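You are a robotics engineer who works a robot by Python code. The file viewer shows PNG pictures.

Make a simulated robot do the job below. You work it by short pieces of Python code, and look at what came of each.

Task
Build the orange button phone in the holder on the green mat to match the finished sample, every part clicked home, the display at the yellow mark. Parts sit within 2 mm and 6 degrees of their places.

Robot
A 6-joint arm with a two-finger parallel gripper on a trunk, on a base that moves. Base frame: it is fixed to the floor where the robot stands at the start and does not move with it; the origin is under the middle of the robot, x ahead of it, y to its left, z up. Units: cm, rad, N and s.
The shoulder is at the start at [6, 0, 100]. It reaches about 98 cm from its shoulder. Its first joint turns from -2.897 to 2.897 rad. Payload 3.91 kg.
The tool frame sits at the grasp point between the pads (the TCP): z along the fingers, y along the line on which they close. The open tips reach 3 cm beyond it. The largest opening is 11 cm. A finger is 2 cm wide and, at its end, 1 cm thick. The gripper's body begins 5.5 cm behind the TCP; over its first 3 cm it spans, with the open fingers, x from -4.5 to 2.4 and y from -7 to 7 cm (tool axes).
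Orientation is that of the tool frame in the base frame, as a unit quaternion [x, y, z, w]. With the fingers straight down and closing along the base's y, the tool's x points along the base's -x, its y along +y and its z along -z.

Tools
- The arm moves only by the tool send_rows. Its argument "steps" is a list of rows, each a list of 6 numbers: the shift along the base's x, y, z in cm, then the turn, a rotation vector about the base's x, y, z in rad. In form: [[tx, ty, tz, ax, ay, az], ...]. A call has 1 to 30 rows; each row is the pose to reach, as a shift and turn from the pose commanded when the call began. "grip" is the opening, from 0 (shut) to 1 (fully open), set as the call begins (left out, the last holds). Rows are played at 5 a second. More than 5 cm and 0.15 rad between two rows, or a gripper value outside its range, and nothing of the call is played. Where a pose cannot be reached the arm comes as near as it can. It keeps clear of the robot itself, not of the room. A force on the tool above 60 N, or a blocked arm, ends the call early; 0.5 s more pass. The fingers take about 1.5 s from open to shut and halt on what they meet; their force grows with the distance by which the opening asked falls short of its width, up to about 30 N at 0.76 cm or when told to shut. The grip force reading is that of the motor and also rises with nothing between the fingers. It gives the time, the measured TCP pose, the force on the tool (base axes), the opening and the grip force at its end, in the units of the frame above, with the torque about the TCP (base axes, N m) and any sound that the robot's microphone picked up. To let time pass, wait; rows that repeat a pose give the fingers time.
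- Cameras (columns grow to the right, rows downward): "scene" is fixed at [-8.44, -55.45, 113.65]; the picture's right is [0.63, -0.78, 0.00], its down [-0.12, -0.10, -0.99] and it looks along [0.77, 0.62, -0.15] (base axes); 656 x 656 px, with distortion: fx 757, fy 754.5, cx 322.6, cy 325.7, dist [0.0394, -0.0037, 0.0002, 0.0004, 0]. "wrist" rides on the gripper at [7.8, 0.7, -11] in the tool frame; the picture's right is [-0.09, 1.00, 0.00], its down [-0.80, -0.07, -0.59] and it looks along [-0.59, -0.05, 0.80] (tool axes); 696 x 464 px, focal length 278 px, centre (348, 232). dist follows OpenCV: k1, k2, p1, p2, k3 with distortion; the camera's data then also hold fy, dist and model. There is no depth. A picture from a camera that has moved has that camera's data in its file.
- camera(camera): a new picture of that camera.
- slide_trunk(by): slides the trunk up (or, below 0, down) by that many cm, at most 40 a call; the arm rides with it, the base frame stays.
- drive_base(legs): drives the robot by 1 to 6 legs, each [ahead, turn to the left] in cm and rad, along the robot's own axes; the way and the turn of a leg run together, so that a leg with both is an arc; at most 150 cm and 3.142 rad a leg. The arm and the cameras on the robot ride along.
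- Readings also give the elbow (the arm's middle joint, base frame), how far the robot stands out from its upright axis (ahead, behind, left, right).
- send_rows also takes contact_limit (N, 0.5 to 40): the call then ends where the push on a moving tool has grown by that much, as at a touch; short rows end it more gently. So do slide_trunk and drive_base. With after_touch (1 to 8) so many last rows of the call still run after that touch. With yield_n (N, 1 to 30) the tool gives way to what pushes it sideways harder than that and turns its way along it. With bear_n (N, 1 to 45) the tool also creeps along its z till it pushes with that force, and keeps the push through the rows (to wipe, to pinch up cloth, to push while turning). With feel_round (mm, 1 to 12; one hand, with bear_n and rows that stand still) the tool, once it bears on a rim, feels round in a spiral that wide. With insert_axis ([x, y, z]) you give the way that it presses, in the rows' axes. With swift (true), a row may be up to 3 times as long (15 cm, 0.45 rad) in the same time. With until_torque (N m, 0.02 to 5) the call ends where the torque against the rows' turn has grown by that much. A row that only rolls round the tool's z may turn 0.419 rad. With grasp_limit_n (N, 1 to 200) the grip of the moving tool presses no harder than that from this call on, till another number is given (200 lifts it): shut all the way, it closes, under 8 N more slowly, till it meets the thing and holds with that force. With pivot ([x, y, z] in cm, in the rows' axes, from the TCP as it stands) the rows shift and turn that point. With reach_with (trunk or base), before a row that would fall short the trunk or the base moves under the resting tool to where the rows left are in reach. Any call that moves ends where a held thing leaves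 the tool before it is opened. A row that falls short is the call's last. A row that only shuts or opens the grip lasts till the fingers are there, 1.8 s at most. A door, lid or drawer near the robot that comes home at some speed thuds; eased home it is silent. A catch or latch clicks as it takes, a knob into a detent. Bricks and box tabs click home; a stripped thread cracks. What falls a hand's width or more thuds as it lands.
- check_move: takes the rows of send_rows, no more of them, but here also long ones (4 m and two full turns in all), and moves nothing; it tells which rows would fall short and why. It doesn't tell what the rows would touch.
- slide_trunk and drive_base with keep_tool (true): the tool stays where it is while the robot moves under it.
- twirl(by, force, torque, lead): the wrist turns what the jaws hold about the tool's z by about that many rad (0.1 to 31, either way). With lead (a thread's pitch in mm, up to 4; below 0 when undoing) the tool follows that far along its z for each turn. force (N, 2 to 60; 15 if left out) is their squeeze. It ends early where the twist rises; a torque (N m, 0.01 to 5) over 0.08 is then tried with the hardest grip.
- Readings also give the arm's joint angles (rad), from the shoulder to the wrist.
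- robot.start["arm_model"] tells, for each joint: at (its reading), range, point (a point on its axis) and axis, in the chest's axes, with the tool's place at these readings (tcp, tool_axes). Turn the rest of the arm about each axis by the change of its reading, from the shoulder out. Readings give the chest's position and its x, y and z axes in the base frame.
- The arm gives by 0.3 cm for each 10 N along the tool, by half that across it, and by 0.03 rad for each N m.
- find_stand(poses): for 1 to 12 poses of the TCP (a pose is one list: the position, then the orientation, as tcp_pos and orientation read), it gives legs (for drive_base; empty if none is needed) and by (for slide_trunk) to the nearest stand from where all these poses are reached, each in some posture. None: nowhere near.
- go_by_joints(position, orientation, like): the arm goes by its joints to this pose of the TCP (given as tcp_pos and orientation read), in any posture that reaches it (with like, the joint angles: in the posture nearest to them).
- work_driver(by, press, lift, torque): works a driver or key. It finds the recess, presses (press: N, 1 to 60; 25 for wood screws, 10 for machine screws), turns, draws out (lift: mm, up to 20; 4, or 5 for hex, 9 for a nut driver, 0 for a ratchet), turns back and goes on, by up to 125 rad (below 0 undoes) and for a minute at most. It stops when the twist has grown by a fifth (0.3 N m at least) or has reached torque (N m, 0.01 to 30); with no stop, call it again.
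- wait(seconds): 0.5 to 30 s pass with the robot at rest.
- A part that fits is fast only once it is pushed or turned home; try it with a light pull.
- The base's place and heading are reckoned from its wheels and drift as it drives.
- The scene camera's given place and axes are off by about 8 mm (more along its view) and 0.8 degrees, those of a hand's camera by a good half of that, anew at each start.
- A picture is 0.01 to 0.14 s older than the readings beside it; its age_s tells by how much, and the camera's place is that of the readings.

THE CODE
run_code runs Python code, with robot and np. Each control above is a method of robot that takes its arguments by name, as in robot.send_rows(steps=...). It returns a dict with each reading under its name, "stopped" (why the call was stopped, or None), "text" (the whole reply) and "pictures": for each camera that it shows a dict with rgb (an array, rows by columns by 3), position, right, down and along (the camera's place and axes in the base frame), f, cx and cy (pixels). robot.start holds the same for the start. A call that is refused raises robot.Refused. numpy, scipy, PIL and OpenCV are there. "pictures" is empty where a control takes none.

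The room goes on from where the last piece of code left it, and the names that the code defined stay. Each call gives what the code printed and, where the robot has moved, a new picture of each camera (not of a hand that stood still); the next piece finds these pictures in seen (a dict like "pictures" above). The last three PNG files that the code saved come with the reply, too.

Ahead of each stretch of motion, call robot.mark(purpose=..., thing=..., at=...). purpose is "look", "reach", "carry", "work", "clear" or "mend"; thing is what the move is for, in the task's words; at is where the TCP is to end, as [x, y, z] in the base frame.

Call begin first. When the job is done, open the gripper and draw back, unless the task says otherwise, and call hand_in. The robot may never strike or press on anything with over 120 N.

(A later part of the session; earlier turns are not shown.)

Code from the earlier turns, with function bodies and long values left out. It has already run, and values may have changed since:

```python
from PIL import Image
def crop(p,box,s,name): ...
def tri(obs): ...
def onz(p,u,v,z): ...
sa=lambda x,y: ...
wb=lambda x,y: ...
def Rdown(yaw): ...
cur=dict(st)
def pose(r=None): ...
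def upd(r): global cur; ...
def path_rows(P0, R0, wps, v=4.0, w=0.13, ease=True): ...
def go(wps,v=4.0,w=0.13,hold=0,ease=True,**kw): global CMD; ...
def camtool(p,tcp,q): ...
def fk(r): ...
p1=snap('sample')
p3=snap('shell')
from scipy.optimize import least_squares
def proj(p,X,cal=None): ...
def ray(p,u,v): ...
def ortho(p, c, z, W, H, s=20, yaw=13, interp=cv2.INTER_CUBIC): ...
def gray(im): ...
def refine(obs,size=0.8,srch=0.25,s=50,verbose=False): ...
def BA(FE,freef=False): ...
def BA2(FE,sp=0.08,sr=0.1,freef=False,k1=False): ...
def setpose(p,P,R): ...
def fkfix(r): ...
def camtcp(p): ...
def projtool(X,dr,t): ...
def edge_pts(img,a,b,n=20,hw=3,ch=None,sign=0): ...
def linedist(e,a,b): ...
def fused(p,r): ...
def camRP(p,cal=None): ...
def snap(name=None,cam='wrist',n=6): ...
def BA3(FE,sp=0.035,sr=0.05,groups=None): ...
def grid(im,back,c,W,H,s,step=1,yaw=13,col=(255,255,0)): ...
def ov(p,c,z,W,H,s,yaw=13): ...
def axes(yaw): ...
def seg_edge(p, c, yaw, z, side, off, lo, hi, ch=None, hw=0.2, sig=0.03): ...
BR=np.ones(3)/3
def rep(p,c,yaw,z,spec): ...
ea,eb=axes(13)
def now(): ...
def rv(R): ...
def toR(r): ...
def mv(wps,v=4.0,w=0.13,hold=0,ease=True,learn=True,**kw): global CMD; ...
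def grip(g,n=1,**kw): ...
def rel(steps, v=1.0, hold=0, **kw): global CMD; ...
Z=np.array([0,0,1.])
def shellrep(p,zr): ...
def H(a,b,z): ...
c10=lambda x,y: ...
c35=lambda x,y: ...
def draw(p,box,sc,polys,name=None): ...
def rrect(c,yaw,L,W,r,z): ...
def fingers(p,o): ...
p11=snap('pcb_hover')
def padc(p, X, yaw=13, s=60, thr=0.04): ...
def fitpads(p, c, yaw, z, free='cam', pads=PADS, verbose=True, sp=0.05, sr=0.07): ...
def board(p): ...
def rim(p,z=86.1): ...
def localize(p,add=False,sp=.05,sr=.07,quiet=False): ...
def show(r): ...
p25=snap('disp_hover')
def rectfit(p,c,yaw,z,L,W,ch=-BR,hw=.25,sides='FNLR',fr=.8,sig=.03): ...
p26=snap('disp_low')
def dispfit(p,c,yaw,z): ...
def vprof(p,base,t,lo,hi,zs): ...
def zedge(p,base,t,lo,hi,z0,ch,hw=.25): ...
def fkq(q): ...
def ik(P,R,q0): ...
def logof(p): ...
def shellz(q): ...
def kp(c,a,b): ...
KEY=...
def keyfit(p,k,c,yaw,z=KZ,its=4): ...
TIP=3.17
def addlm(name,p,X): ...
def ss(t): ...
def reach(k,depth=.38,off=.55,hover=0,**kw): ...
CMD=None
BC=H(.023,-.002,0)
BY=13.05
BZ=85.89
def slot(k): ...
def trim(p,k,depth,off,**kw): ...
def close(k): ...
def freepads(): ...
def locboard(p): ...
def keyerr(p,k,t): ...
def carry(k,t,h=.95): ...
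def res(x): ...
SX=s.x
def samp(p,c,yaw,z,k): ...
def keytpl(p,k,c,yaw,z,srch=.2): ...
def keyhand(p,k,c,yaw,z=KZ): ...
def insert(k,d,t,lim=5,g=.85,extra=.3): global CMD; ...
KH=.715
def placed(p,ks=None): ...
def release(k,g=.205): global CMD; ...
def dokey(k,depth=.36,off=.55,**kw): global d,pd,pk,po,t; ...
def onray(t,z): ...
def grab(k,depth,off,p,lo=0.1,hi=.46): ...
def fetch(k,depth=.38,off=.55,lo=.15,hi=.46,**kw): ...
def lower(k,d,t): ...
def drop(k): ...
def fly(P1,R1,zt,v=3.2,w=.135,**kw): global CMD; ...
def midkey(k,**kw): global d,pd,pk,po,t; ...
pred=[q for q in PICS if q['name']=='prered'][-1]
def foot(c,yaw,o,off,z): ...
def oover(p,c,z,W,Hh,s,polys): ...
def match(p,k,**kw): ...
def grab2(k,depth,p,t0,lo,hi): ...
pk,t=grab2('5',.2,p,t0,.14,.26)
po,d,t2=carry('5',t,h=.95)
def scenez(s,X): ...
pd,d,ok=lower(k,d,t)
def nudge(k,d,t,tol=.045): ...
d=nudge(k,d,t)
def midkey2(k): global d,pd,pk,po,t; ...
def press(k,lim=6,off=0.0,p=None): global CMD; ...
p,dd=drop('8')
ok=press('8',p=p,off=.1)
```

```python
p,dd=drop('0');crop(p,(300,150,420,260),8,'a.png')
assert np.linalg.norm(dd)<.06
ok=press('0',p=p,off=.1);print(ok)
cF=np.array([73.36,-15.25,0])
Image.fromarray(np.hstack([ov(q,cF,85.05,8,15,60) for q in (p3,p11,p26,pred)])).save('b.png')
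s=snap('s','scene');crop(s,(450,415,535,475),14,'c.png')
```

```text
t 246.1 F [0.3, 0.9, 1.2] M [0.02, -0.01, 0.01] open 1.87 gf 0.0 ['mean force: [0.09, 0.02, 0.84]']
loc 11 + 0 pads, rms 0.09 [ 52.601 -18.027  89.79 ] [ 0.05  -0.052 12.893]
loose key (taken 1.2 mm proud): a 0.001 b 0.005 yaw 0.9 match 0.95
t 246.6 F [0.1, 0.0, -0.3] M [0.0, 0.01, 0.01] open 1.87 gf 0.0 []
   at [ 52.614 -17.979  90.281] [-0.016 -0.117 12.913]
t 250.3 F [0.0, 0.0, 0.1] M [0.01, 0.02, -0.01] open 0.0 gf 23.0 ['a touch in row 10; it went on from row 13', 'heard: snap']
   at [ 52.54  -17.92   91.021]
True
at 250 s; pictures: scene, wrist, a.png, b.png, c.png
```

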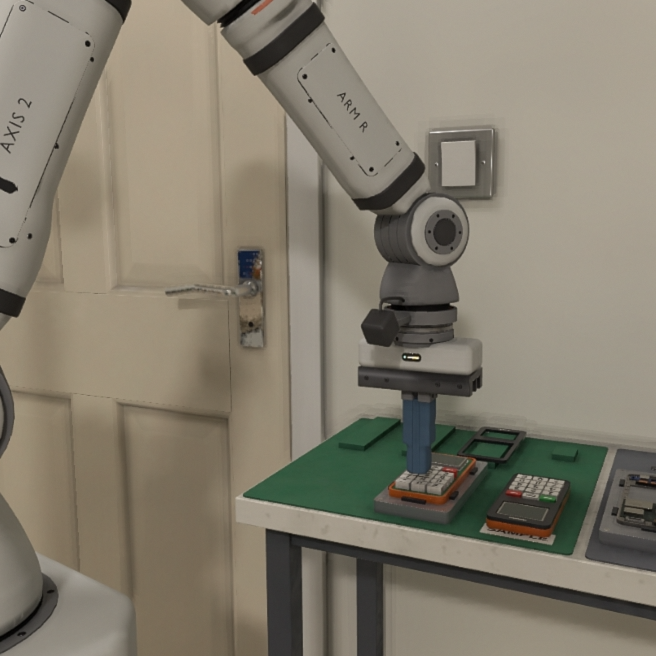

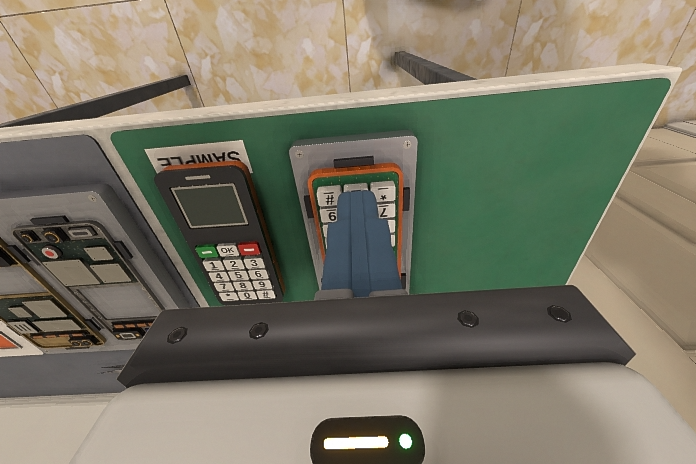

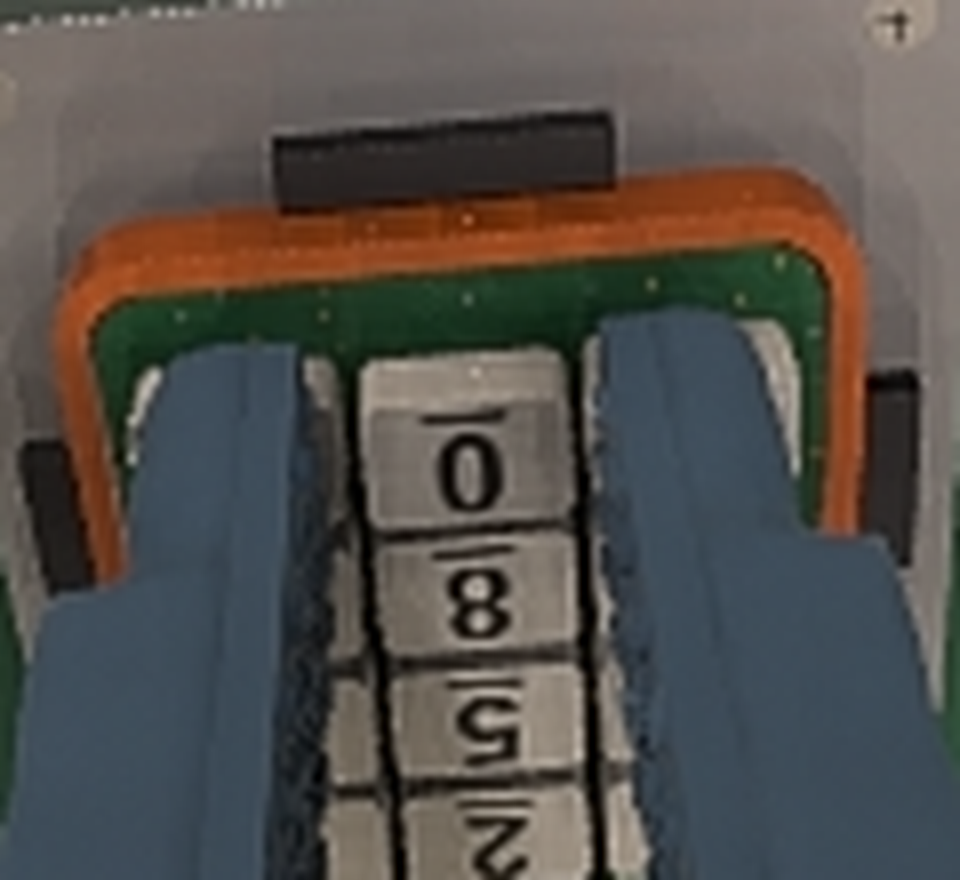

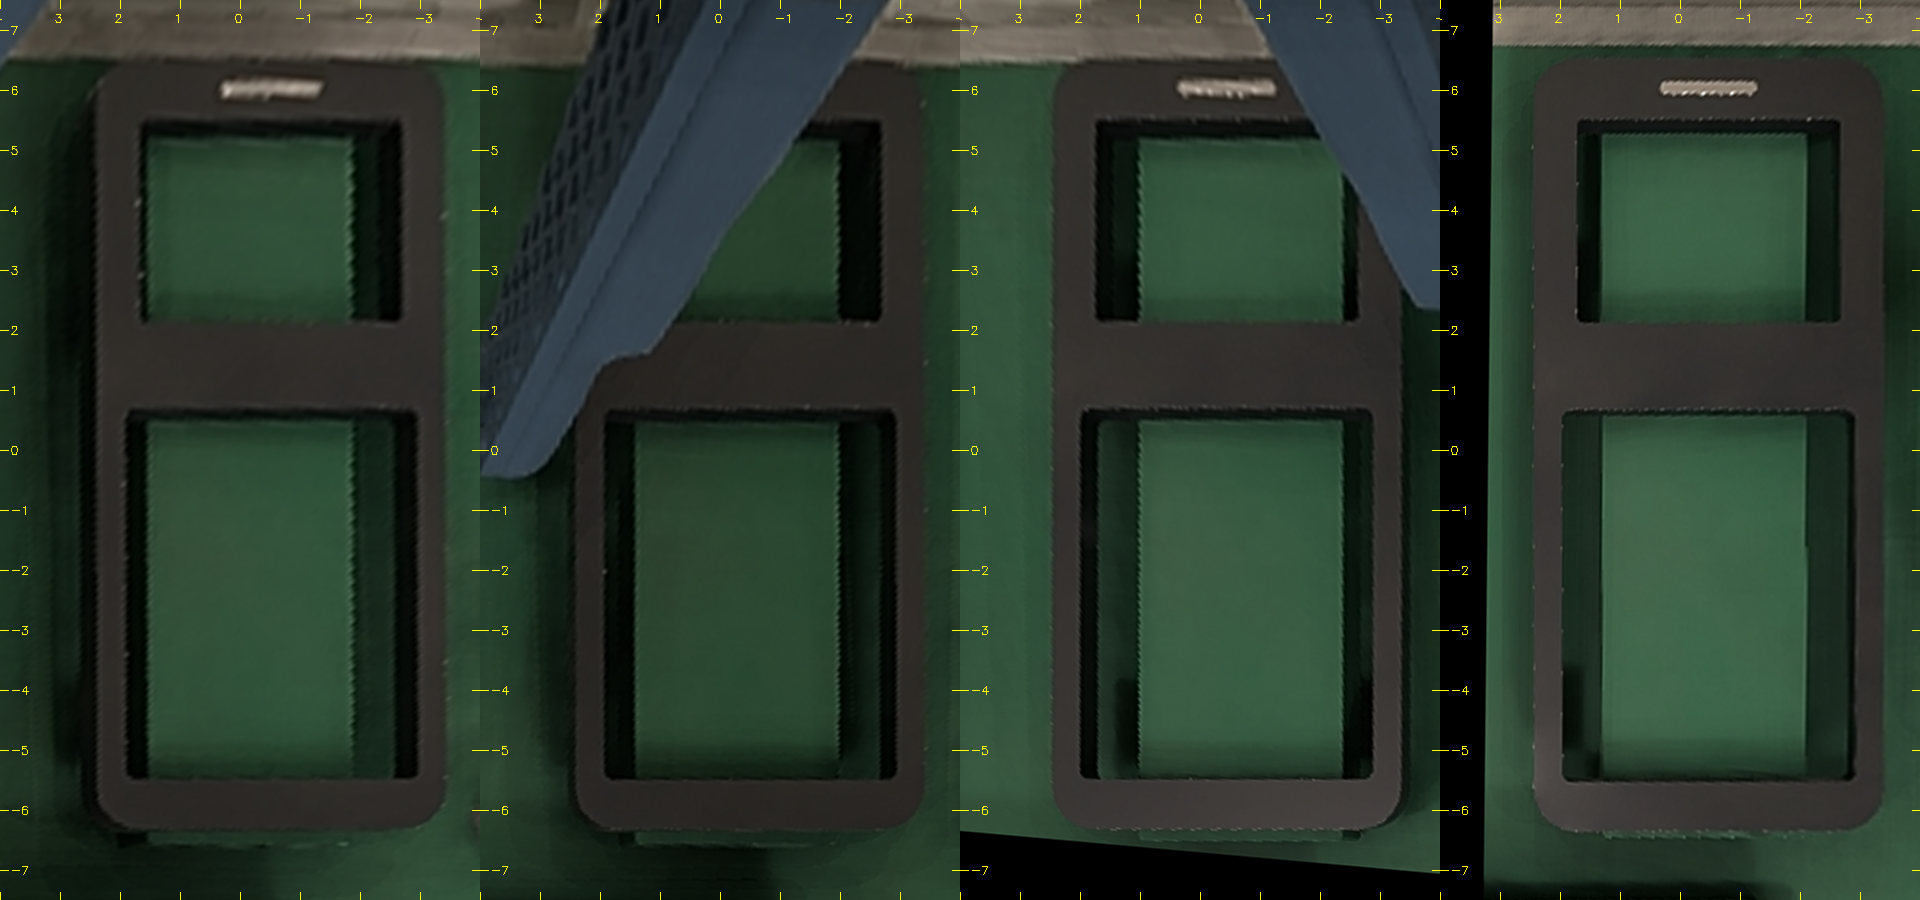

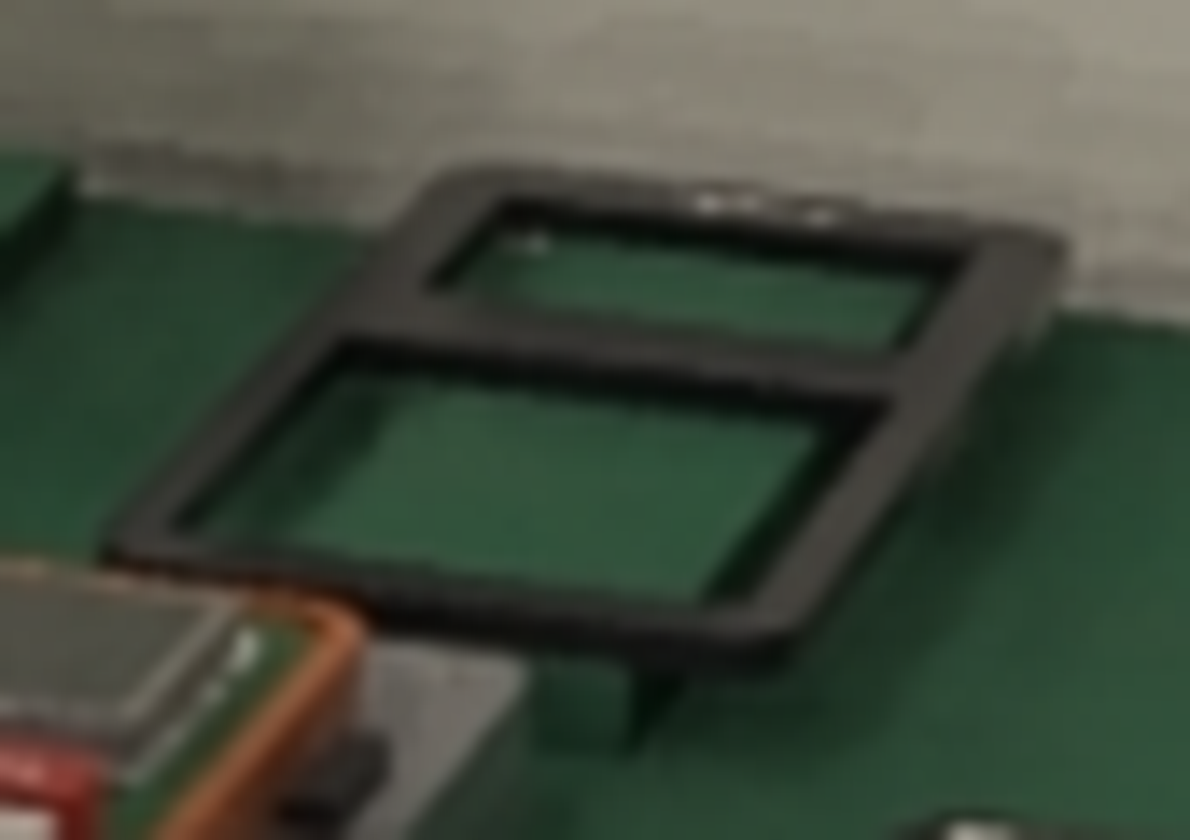

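```python
cF=cF+.1*ea-.48*eb;print(cF)
robot.mark(purpose='reach',thing='front cover',at=[float(cF[0]),float(cF[1]),87.95])
BIAS=[np.array([-0.06,0.03,0.03]),np.radians([0,.1,0.0])];CMD=None
fly(cF+88.9*Z,13,90.9,grip=.62,grasp_limit_n=22)
pc=snap('cover_hover');ob=localize(pc);print(list(ob))
GC=np.array([1,-.7,.3])
CE=[('L',2.44,(-5,-3),GC),('L',2.44,(-2.5,-1.2),GC),('R',2.44,(-5,-3),GC),('R',2.44,(-2.5,-1.2),GC),('L',2.19,(2.6,5),GC),('R',2.19,(2.6,5),GC),('N',5.6,(-1.8,0),GC),('N',5.6,(0,1.8),GC),('F',.58,(-1.8,1.8),GC),('F',2.02,(-1.8,1.8),-GC),('F',5.4,(-1.8,1.8),GC),('N',6.4,(-2,2),-GC),('L',2.9,(-5,-3),-GC),('R',2.9,(-5,-3),-GC)]
def cedges(p,c,yaw,z,hw=.18,E=None): return np.array([seg_edge(p,c,yaw,z,s_,o,*sg,ch,hw) for s_,o,sg,ch in (E or CE)])
for z in (85.0,85.04):
    for q in (pc,p26,p11,pred,p3): print(z,'%-10s'%q['name'],cedges(q,cF,13,z).round(2))
```

```text
[ 73.565 -15.695   0.   ]
t 252.9 F [0.1, -0.4, -1.0] M [0.02, -0.01, 0.0] open 6.8 gf 0.1 []
   at [ 73.686 -15.75   88.781] err [ 0.121 -0.055 -0.119] [-0.051  0.112 -0.041]
loc: too few []
Traceback (most recent call last):
  File "code89", line 6, in <module>
    pc=snap('cover_hover');ob=localize(pc);print(list(ob))
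                                                 ~~~~^^^^
TypeError: 'NoneType' object is not iterable
at 253 s; pictures: scene, wrist
```

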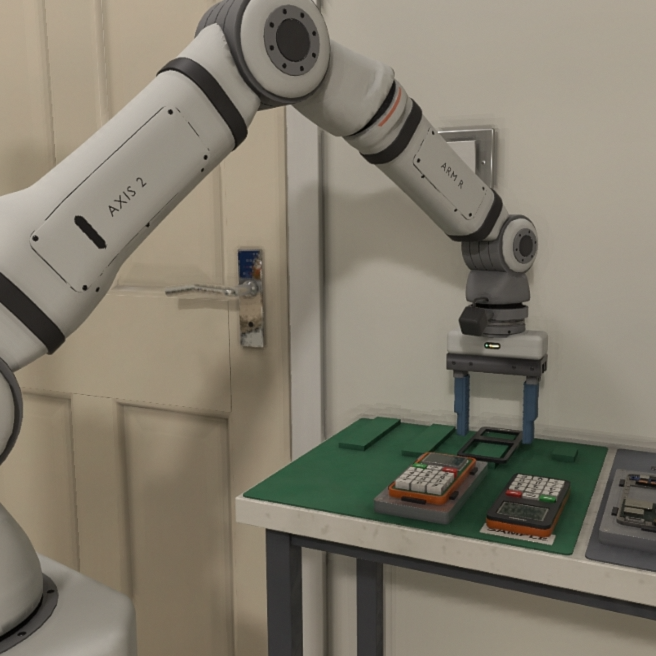

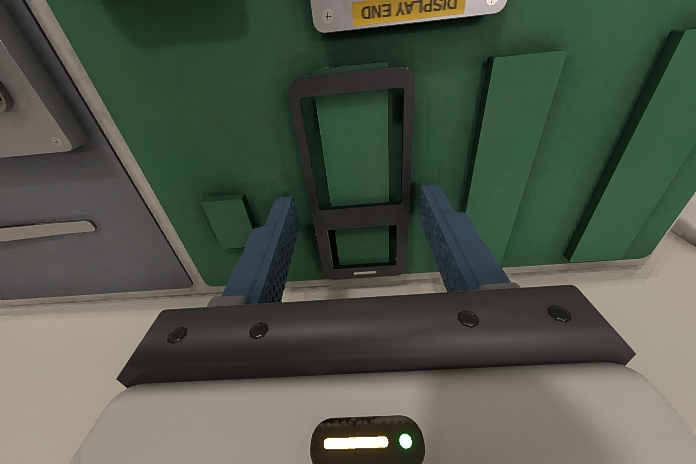

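```python
GC=np.array([1,-.7,.3])
CE=[('L',2.44,(-5,-3),GC),('L',2.44,(-2.5,-1.2),GC),('R',2.44,(-5,-3),GC),('R',2.44,(-2.5,-1.2),GC),('L',2.19,(2.6,5),GC),('R',2.19,(2.6,5),GC),('N',5.6,(-1.8,0),GC),('N',5.6,(0,1.8),GC),('F',.58,(-1.8,1.8),GC),('F',2.02,(-1.8,1.8),-GC),('F',5.4,(-1.8,1.8),GC),('N',6.4,(-2,2),-GC),('L',2.9,(-5,-3),-GC),('R',2.9,(-5,-3),-GC)]
def cedges(p,c,yaw,z,hw=.18,E=None): return np.array([seg_edge(p,c,yaw,z,s_,o,*sg,ch,hw) for s_,o,sg,ch in (E or CE)])
for z in (85.0,):
    for q in (pc,p26,p25,p11,pred,p3): print(z,'%-11s'%q['name'],cedges(q,cF,13,z).round(2))
Image.fromarray(ov(pc,cF,85.0,8,15,70)).save('a.png')
```

```text
85.0 cover_hover [2.48 2.49 2.42 2.41 2.23 2.09 5.6  5.6  0.59 2.06 5.44 6.43 2.95 2.9 ]
85.0 disp_low    [2.52 2.52 2.38 2.39 2.26 2.13 5.58 5.59 0.61 2.08 5.45 6.43 3.03 2.86]
85.0 disp_hover  [2.51 2.5  2.39 2.39 2.25 2.14 5.59 5.58 0.6  2.07 5.44 6.44 3.02 2.86]
85.0 pcb_hover   [2.39 2.39 2.5  2.5  2.01 2.25 5.59 5.59 0.61 2.07 5.42 6.44 2.86 2.99]
85.0 prered      [2.44 2.44 2.46 2.47 2.19 2.2  5.64 5.64 0.57 2.04 5.43 6.5  2.92 2.99]
85.0 shell       [2.34 2.34 2.54 2.53 2.1  2.27 5.58 5.58 0.61 2.08 5.44 6.4  2.82 2.92]
at 253 s; pictures: a.png
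```

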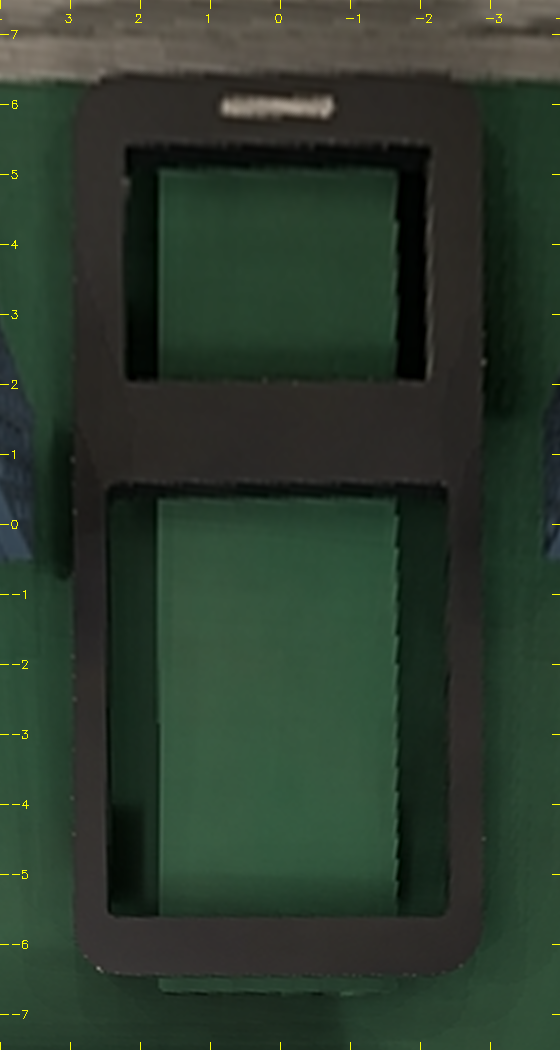

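```python
CZ=85.115
M=np.array([cedges(q,cF,13,CZ) for q in (p26,p25,p11,pred,p3)]);print(M.round(2));m=np.median(M,0);print(m.round(3))
print('sample',cedges(p1,np.r_[SX[:2],0],SX[2],85.10,.12).round(2))
db=(m[0]+m[1]-m[2]-m[3])/4;hwk=(m[:4]).mean();hwd=(m[4]+m[5])/2
da=((m[9]+m[10])/2-3.70+((m[8]-(m[6]+m[7])/2)/2+2.5))/2
print(da,db,hwk,hwd)
cF=cF+da*ea+db*eb
CD=[hwk]*4+[hwd]*2+[(m[6]+m[7])/2+da]*2+[m[8]-da,m[9]-da,m[10]-da]
CE2=[(e[0],o,e[2],e[3]) for e,o in zip(CE,CD)];print(np.round(CD,3))
def coverfit(p,c,yaw,z,use=None,fixz=False,hw=.15):
    c=np.array([c[0],c[1],0.]);C=camRP(p)[1];E=[e for i,e in enumerate(CE2) if use is None or i in use]
    for it in range(3):
        v=cedges(p,c,yaw,z,hw if it==0 else .1,E);A,B=axes(yaw);J=[];r=[]
        for (s_,o,sg,ch),x in zip(E,v):
            n,t_={'F':(A,B),'N':(-A,B),'L':(B,A),'R':(-B,A)}[s_];q=o*n+np.mean(sg)*t_;X=c+q
            J.append([n@A,n@B,n@(X-C*[1,1,0])/(C[2]-z),np.radians(n@np.cross(Z,q))]);r.append(x-o)
        J=np.array(J);r=np.array(r)
        s=least_squares(lambda x:np.r_[J@x-r,x[2]*(10 if fixz else .02)],np.zeros(4),loss='soft_l1',f_scale=.01);x=s.x
        c=c+x[0]*A+x[1]*B;z+=x[2];yaw+=x[3]
    X=c+z*Z;t=p['R'].inv().apply(X-p['P']);A,B=axes(BY)
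    print('cover',X,'yaw',round(yaw,2),'res',(J@x-r).round(2),'in tool',t,'rel board',round((X-BC)@A,3),round((X-BC)@B,3));return X,yaw,t
X,yw,t=coverfit(pc,cF,13,CZ)
d=X*[1,1,0]+(X[2]-.24+TIP)*Z-pc['P'];print(d)
r=rel([(d*[1,1,.4],),(d,)],v=.4,contact_limit=4)
pc2=snap('cover_low');X,yw,t=coverfit(pc2,X,yw,X[2]);print('depth',TIP-t[2])
```

```text
[[2.43 2.43 2.43 2.43 2.17 2.18 5.6  5.6  0.55 2.01 5.35 6.44 2.94 2.9 ]
 [2.43 2.42 2.43 2.43 2.17 2.18 5.6  5.6  0.55 2.01 5.34 6.44 2.94 2.9 ]
 [2.44 2.43 2.41 2.41 2.01 2.16 5.61 5.61 0.54 1.99 5.32 6.45 2.91 2.9 ]
 [2.44 2.45 2.41 2.43 2.2  2.16 5.62 5.62 0.54 2.   5.36 6.47 2.92 2.94]
 [2.43 2.43 2.42 2.41 2.2  2.15 5.6  5.6  0.55 2.01 5.34 6.42 2.91 2.97]]
[2.425 2.43  2.415 2.425 2.17  2.165 5.6   5.605 0.545 2.005 5.34  6.435 2.92  2.905]
sample [2.56 2.56 2.56 2.52 2.23 2.2  5.58 5.56 0.69 1.98 5.39 6.46 2.92 2.92]
-0.028124999999999734 0.003750000000000031 2.42375 2.1675
[2.424 2.424 2.424 2.424 2.168 2.168 5.574 5.574 0.573 2.033 5.368]
cover [ 73.508 -15.662  85.115] yaw 13.22 res [-0.   -0.   -0.   -0.    0.01  0.04 -0.    0.    0.    0.01 -0.  ] in tool [0.119 0.159 3.698] rel board 15.782 -2.472
[-0.159  0.125 -0.768]
t 254.2 F [-0.1, -0.7, -0.8] M [0.0, 0.0, 0.01] open 6.8 gf 0.0 []
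   at [ 73.501 -15.592  88.119] [-0.052  0.08  12.88 ]
cover [ 73.525 -15.728  85.14 ] yaw 13.16 res [-0.01 -0.   -0.01 -0.01  0.01  0.04 -0.    0.01 -0.    0.   -0.  ] in tool [ 0.008 -0.111  2.965] rel board 15.783 -2.54
depth 0.20502601657891129
at 254 s; pictures: scene, wrist
```

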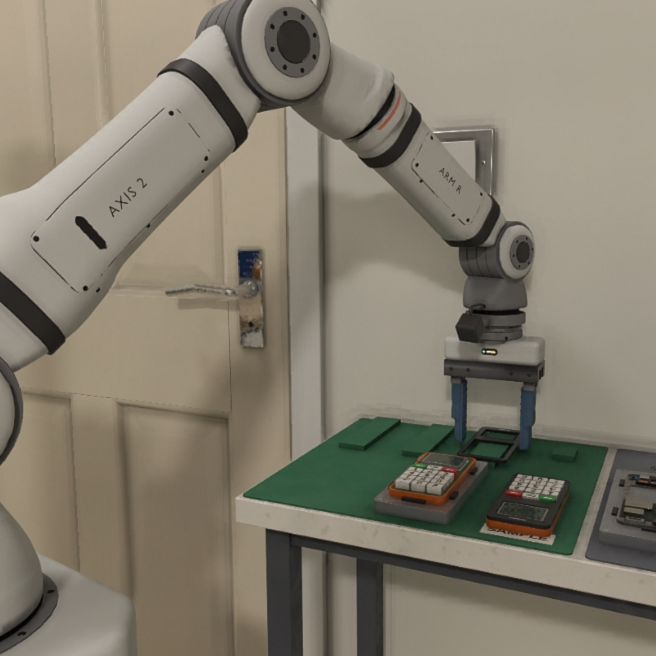

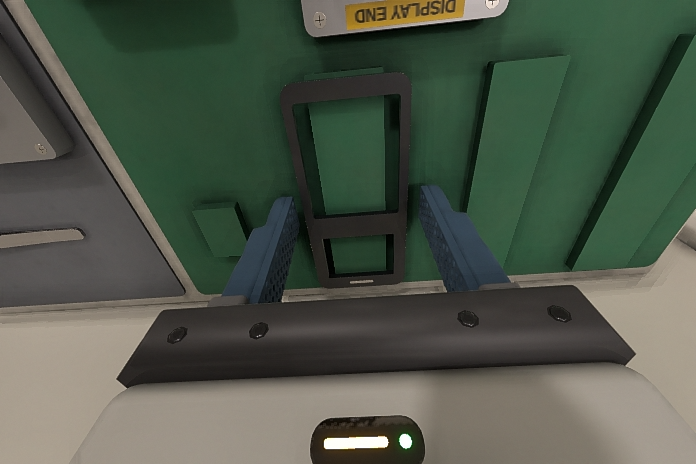

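```python
r=grip(0.42,1)
pc3=snap('cover_in');X,yw,t=coverfit(pc3,pc3['P']+pc3['R'].apply([t[0],0,t[2]]),13,X[2]);tc=t;dyc=yw-rv(pc3['R'])[2];print(dyc)
assert 5.6<cur['opening']<5.85
Rt=Rdown(np.radians(BY));T=BC+87.3*Z-Rt.apply(tc)
robot.mark(purpose='carry',thing='front cover',at=[float(a) for a in T-Z])
fly(T,BY,91.0,v=2.6)
pc4=snap('cover_over');localize(pc4);X=pc4['P']+pc4['R'].apply(tc)
print('pred rel board',((X-BC)@ea).round(3),((X-BC)@eb).round(3),X[2]);X,yw,t=coverfit(pc4,X,13,X[2],hw=.1)
crop(pc4,(240,50,470,310),4.5,'a.png')
```

```text
t 255.2 F [-0.4, 0.8, 0.0] M [0.01, 0.0, 0.0] open 5.71 gf 19.4 ['mean force: [-0.22, 0.15, 0.68]']
cover [ 73.546 -15.628  85.187] yaw 12.93 res [-0.    0.   -0.   -0.    0.01  0.04 -0.01  0.   -0.   -0.   -0.  ] in tool [-0.003  0.022  2.899] rel board 15.826 -2.447
0.029309299983813375
t 257.8 F [-0.3, 1.0, 0.8] M [0.02, 0.04, 0.06] open 5.71 gf 19.1 []
   at [ 57.752 -16.777  90.06 ] err [ 0.174  0.063 -0.139] [-0.085  0.047 -0.129]
loc n 20 rms px 0.07 -> [ 57.706 -16.816  90.051] [-0.128  0.11  12.906]
pred rel board 0.125 -0.011 87.15187777575093
cover [ 57.861 -16.773  86.914] yaw 12.79 res [ 0.02  0.02  0.03  0.03  0.02  0.02 -0.01 -0.01  0.01 -0.01 -0.06] in tool [-0.167  0.013  3.137] rel board 0.288 -0.021
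at 258 s; pictures: scene, wrist, a.png
```

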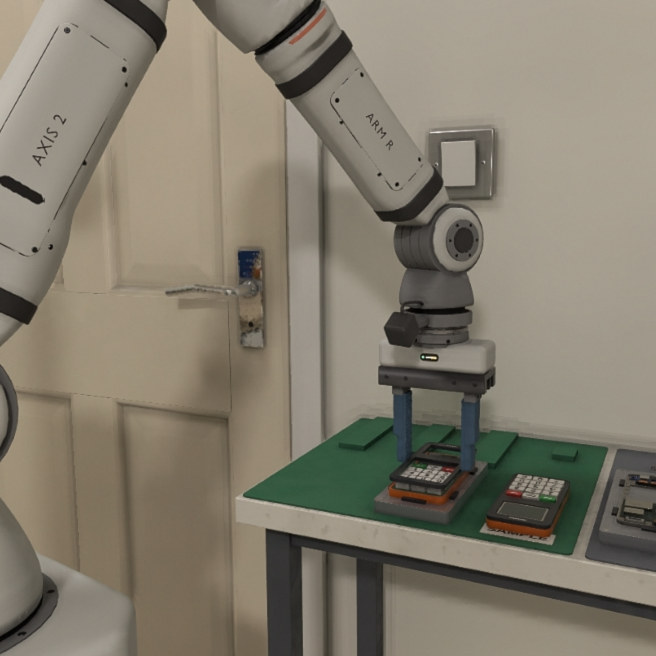

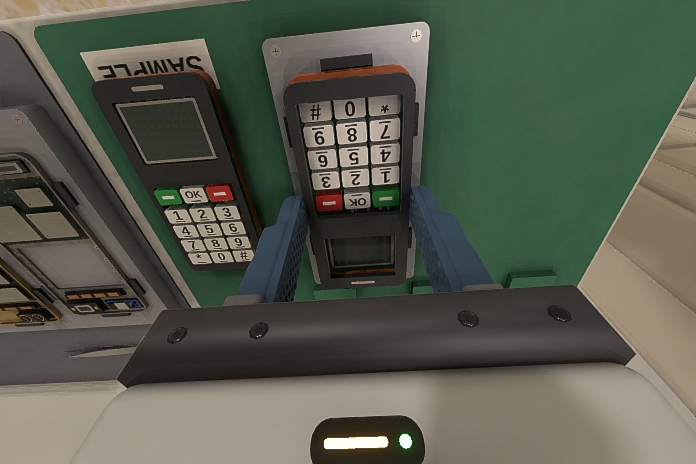

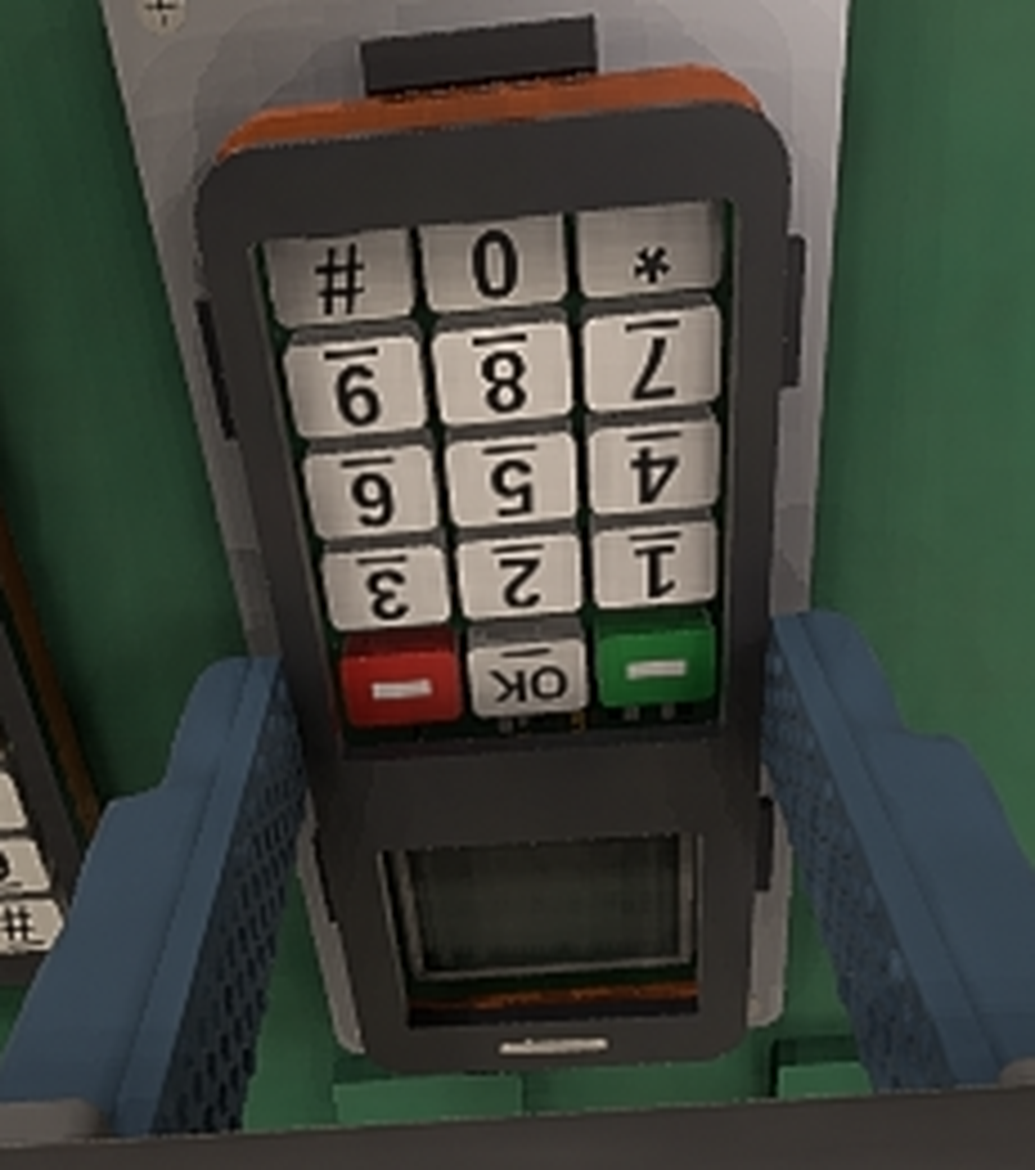

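```python
def inhand_edges(p):
    X=p['P']+p['R'].apply(tc);yw=rv(p['R'])[2]+dyc
    return np.round([seg_edge(p,X,yw,X[2],'F',6.08,-.6,.6,-BR,.12),seg_edge(p,X,yw,X[2],'F',5.86,-.6,.6,BR,.12),seg_edge(p,X,yw,X[2],'L',.8,5.9,6.04,-BR,.15),seg_edge(p,X,yw,X[2],'R',.8,5.9,6.04,-BR,.15),seg_edge(p,X,yw,X[2],'N',5.574,-.6,.6,None,.12),seg_edge(p,X,yw,X[2],'N',6.4,-1,1,None,.12),seg_edge(p,X,yw,X[2],'L',2.9,-2.6,-1.5,None,.12),seg_edge(p,X,yw,X[2],'R',2.9,-2.6,-1.5,None,.12)],3)
print(inhand_edges(pc3));print(inhand_edges(pc4))
placed(pc4)
s=snap('s','scene');shellz(s);X=pc4['P']+pc4['R'].apply(tc)
draw(s,(380,435,490,520),11,[(rrect(X,rv(pc4['R'])[2],12.8,5.8,.7,X[2]),(255,255,0))],'b.png');
```

```text
[6.025 5.8   0.76  0.85  5.579 6.45  2.89  2.905]
[6.02  5.795 0.755 0.86  5.569 6.42  2.89  2.9  ]
placed: green(-0.02,-0.02,-1,m0.97) 1(-0.02,-0.00,-0,m0.92) 4(-0.01,-0.01,1,m0.90) 7(-0.01,-0.01,0,m0.88) *(0.00,-0.02,4,m0.59) red(-0.01,0.00,-2,m0.98) 3(-0.01,-0.00,-0,m0.92) 6(-0.01,-0.00,-1,m0.91) 9(-0.01,-0.01,2,m0.90) #(-0.01,-0.00,-1,m0.66) OK(-0.01,-0.00,-0,m0.89) 2(-0.01,-0.01,-1,m0.98) 5(-0.01,-0.01,0,m0.98) 8(-0.01,-0.00,-0,m0.96) 0(-0.00,-0.02,6,m0.76)
shell bottom [np.float64(85.265), np.float64(85.295)]
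at 258 s; pictures: b.png
```

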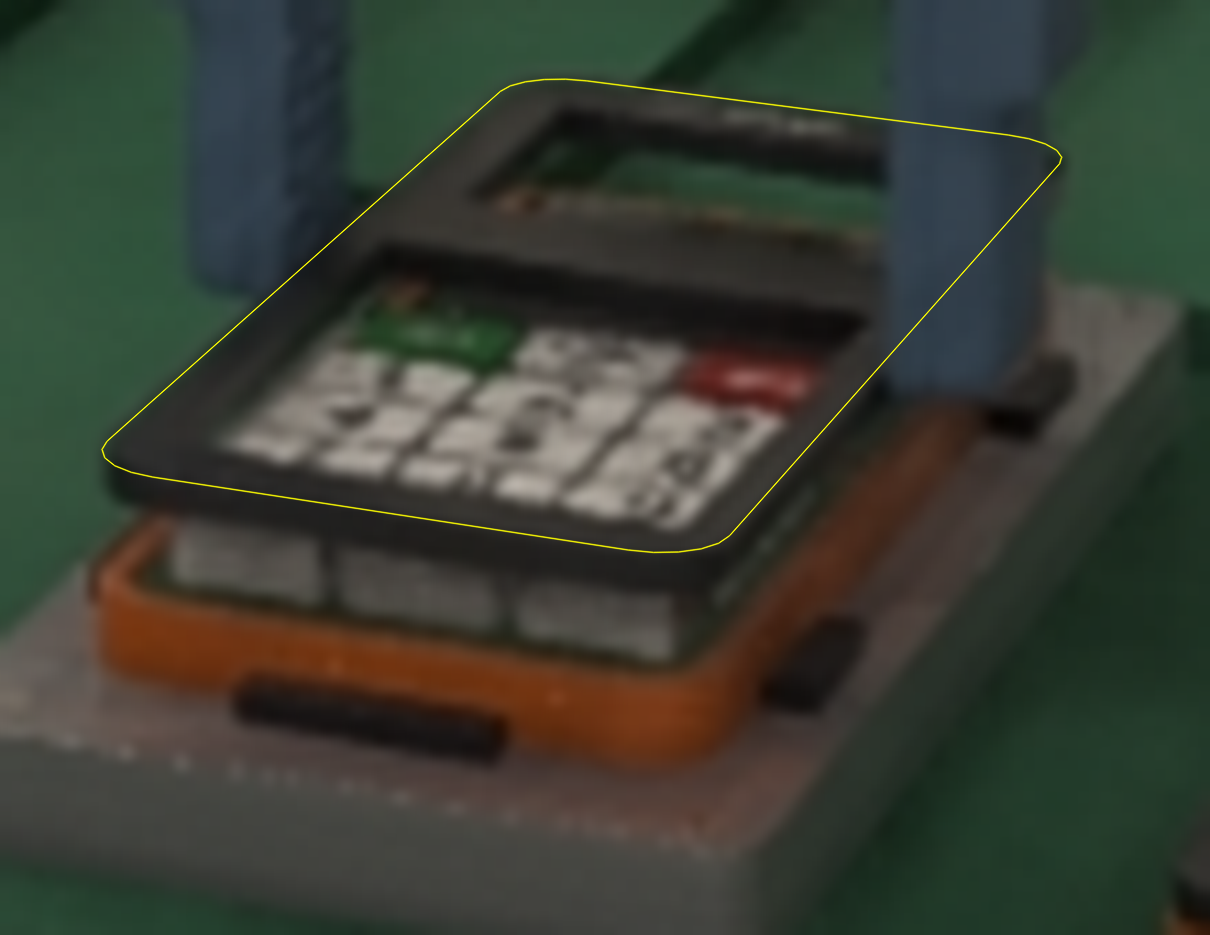

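```python
def covererr(p):
    X=p['P']+p['R'].apply(tc);A,B=axes(BY);print('cover off a %.3f b %.3f top %.3f yaw %.2f'%((X-BC)@A,(X-BC)@B,X[2],rv(p['R'])[2]+dyc-BY),inhand_edges(p));return BC+86.31*Z-X
robot.mark(purpose='work',thing='front cover',at=[float(a) for a in BC+89.2*Z])
d=covererr(pc4);dl=d*[.85,.85,0]
rows=[[float(dl[0]),float(dl[1]),float(-z),0,0,0] for z in np.r_[0,.04,np.arange(.14,1.25,.1)]]
r=upd(robot.send_rows(steps=rows,contact_limit=4));CMD=None
pc5=snap('cover_down');localize(pc5);d=covererr(pc5)
s=snap('s','scene');crop(s,(380,435,490,520),11,'b.png');crop(pc5,(240,50,470,310),4.5,'a.png')
```

```text
cover off a 0.125 b -0.011 top 87.152 yaw -0.11 [6.02  5.795 0.755 0.86  5.569 6.42  2.89  2.9  ]
t 259.7 F [-0.4, -0.3, 0.8] M [0.0, 0.02, 0.06] open 5.71 gf 19.7 ['stopped in row 7: the force on the tool changed by as much as was asked']
loc n 20 rms px 0.07 -> [ 57.595 -16.94   89.84 ] [-0.072  0.074 12.904]
cover off a -0.010 b -0.104 top 86.941 yaw -0.12 [6.025 5.795 0.755 0.86  5.564 6.44  2.89  2.885]
at 260 s; pictures: scene, wrist, b.png, a.png
```

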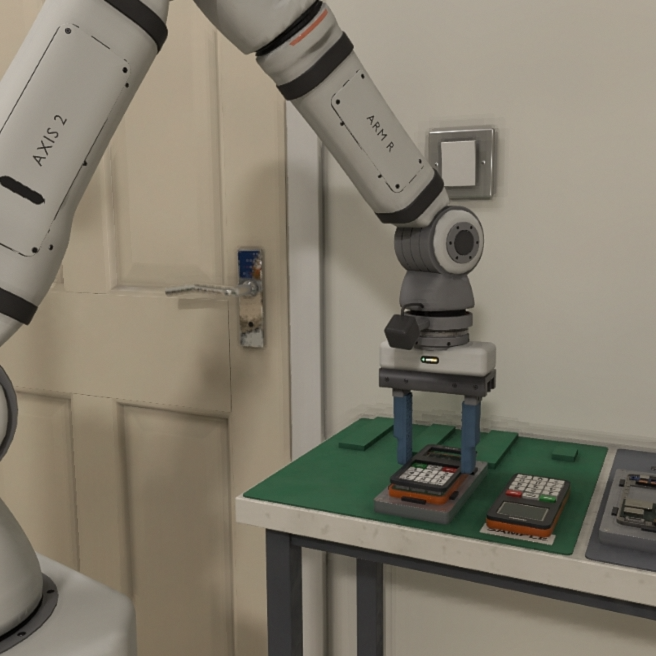

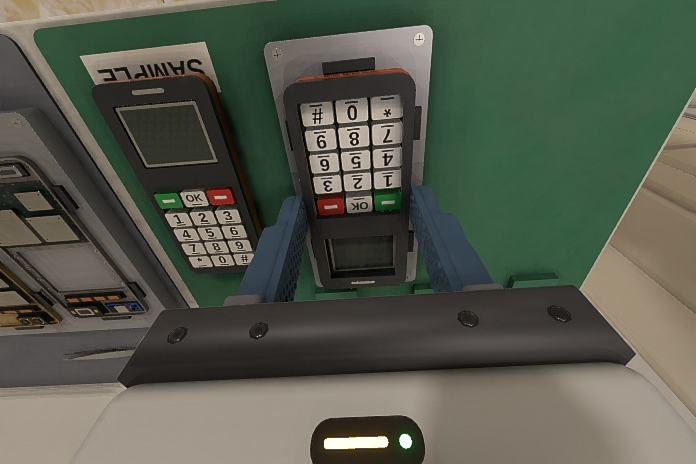

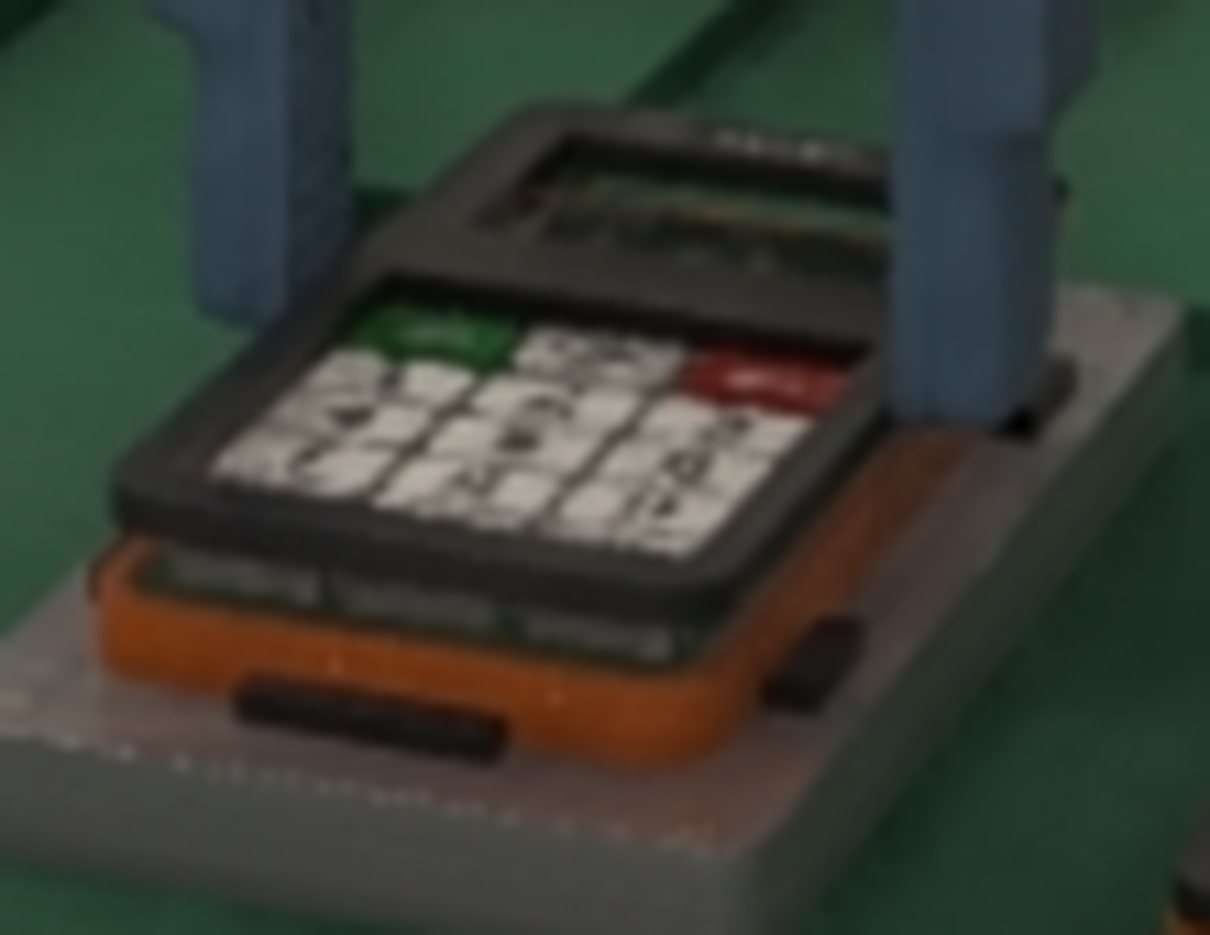

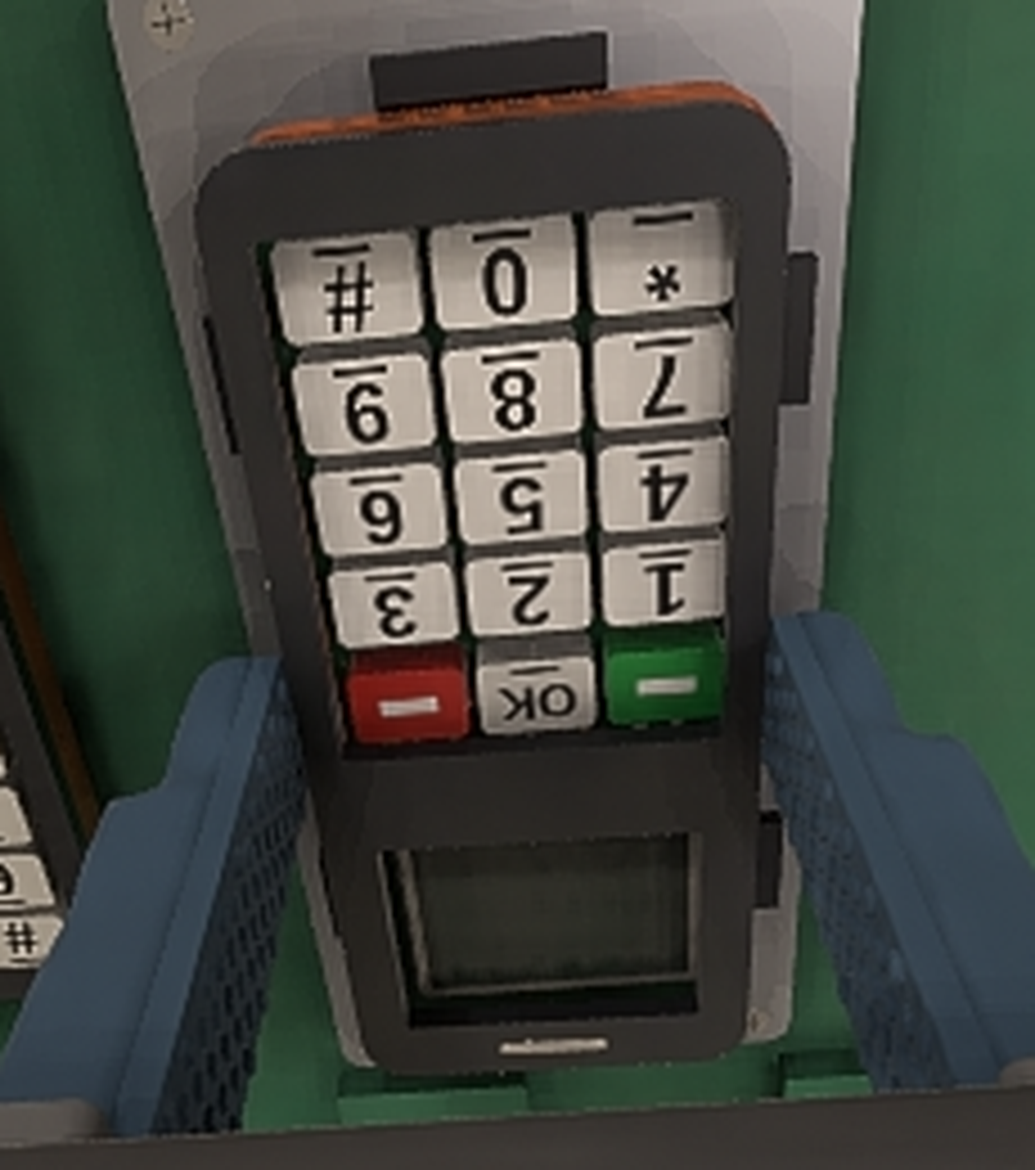

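```python
dl=d*[1,1,0]*1.0
rows=[[float(dl[0]*f),float(dl[1]*f),float(z),0,0,0] for f,z in [(.6,.06),(1,.06),(1,.04)]+[(1,-z) for z in np.arange(.06,1.1,.1)]]
r=upd(robot.send_rows(steps=rows,contact_limit=4));CMD=None
pc6=snap('cover_down2');localize(pc6);d=covererr(pc6)
s=snap('s','scene');crop(s,(380,435,490,520),11,'b.png');crop(pc6,(240,50,470,310),4.5,'a.png')
```

```text
t 262.5 F [-1.0, 1.0, 0.5] M [-0.36, -0.06, 0.02] open 5.71 gf 19.2 ['heard: snap', 'stopped in row 11: the force on the tool changed by as much as was asked']
loc n 23 rms px 0.09 -> [ 57.556 -16.789  89.282] [-0.672 -0.016 12.903]
cover off a -0.013 b 0.020 top 86.383 yaw -0.12 [6.03  5.805 0.76  0.85  5.469 6.435 2.885 2.91 ]
at 262 s; pictures: scene, wrist, b.png, a.png
```

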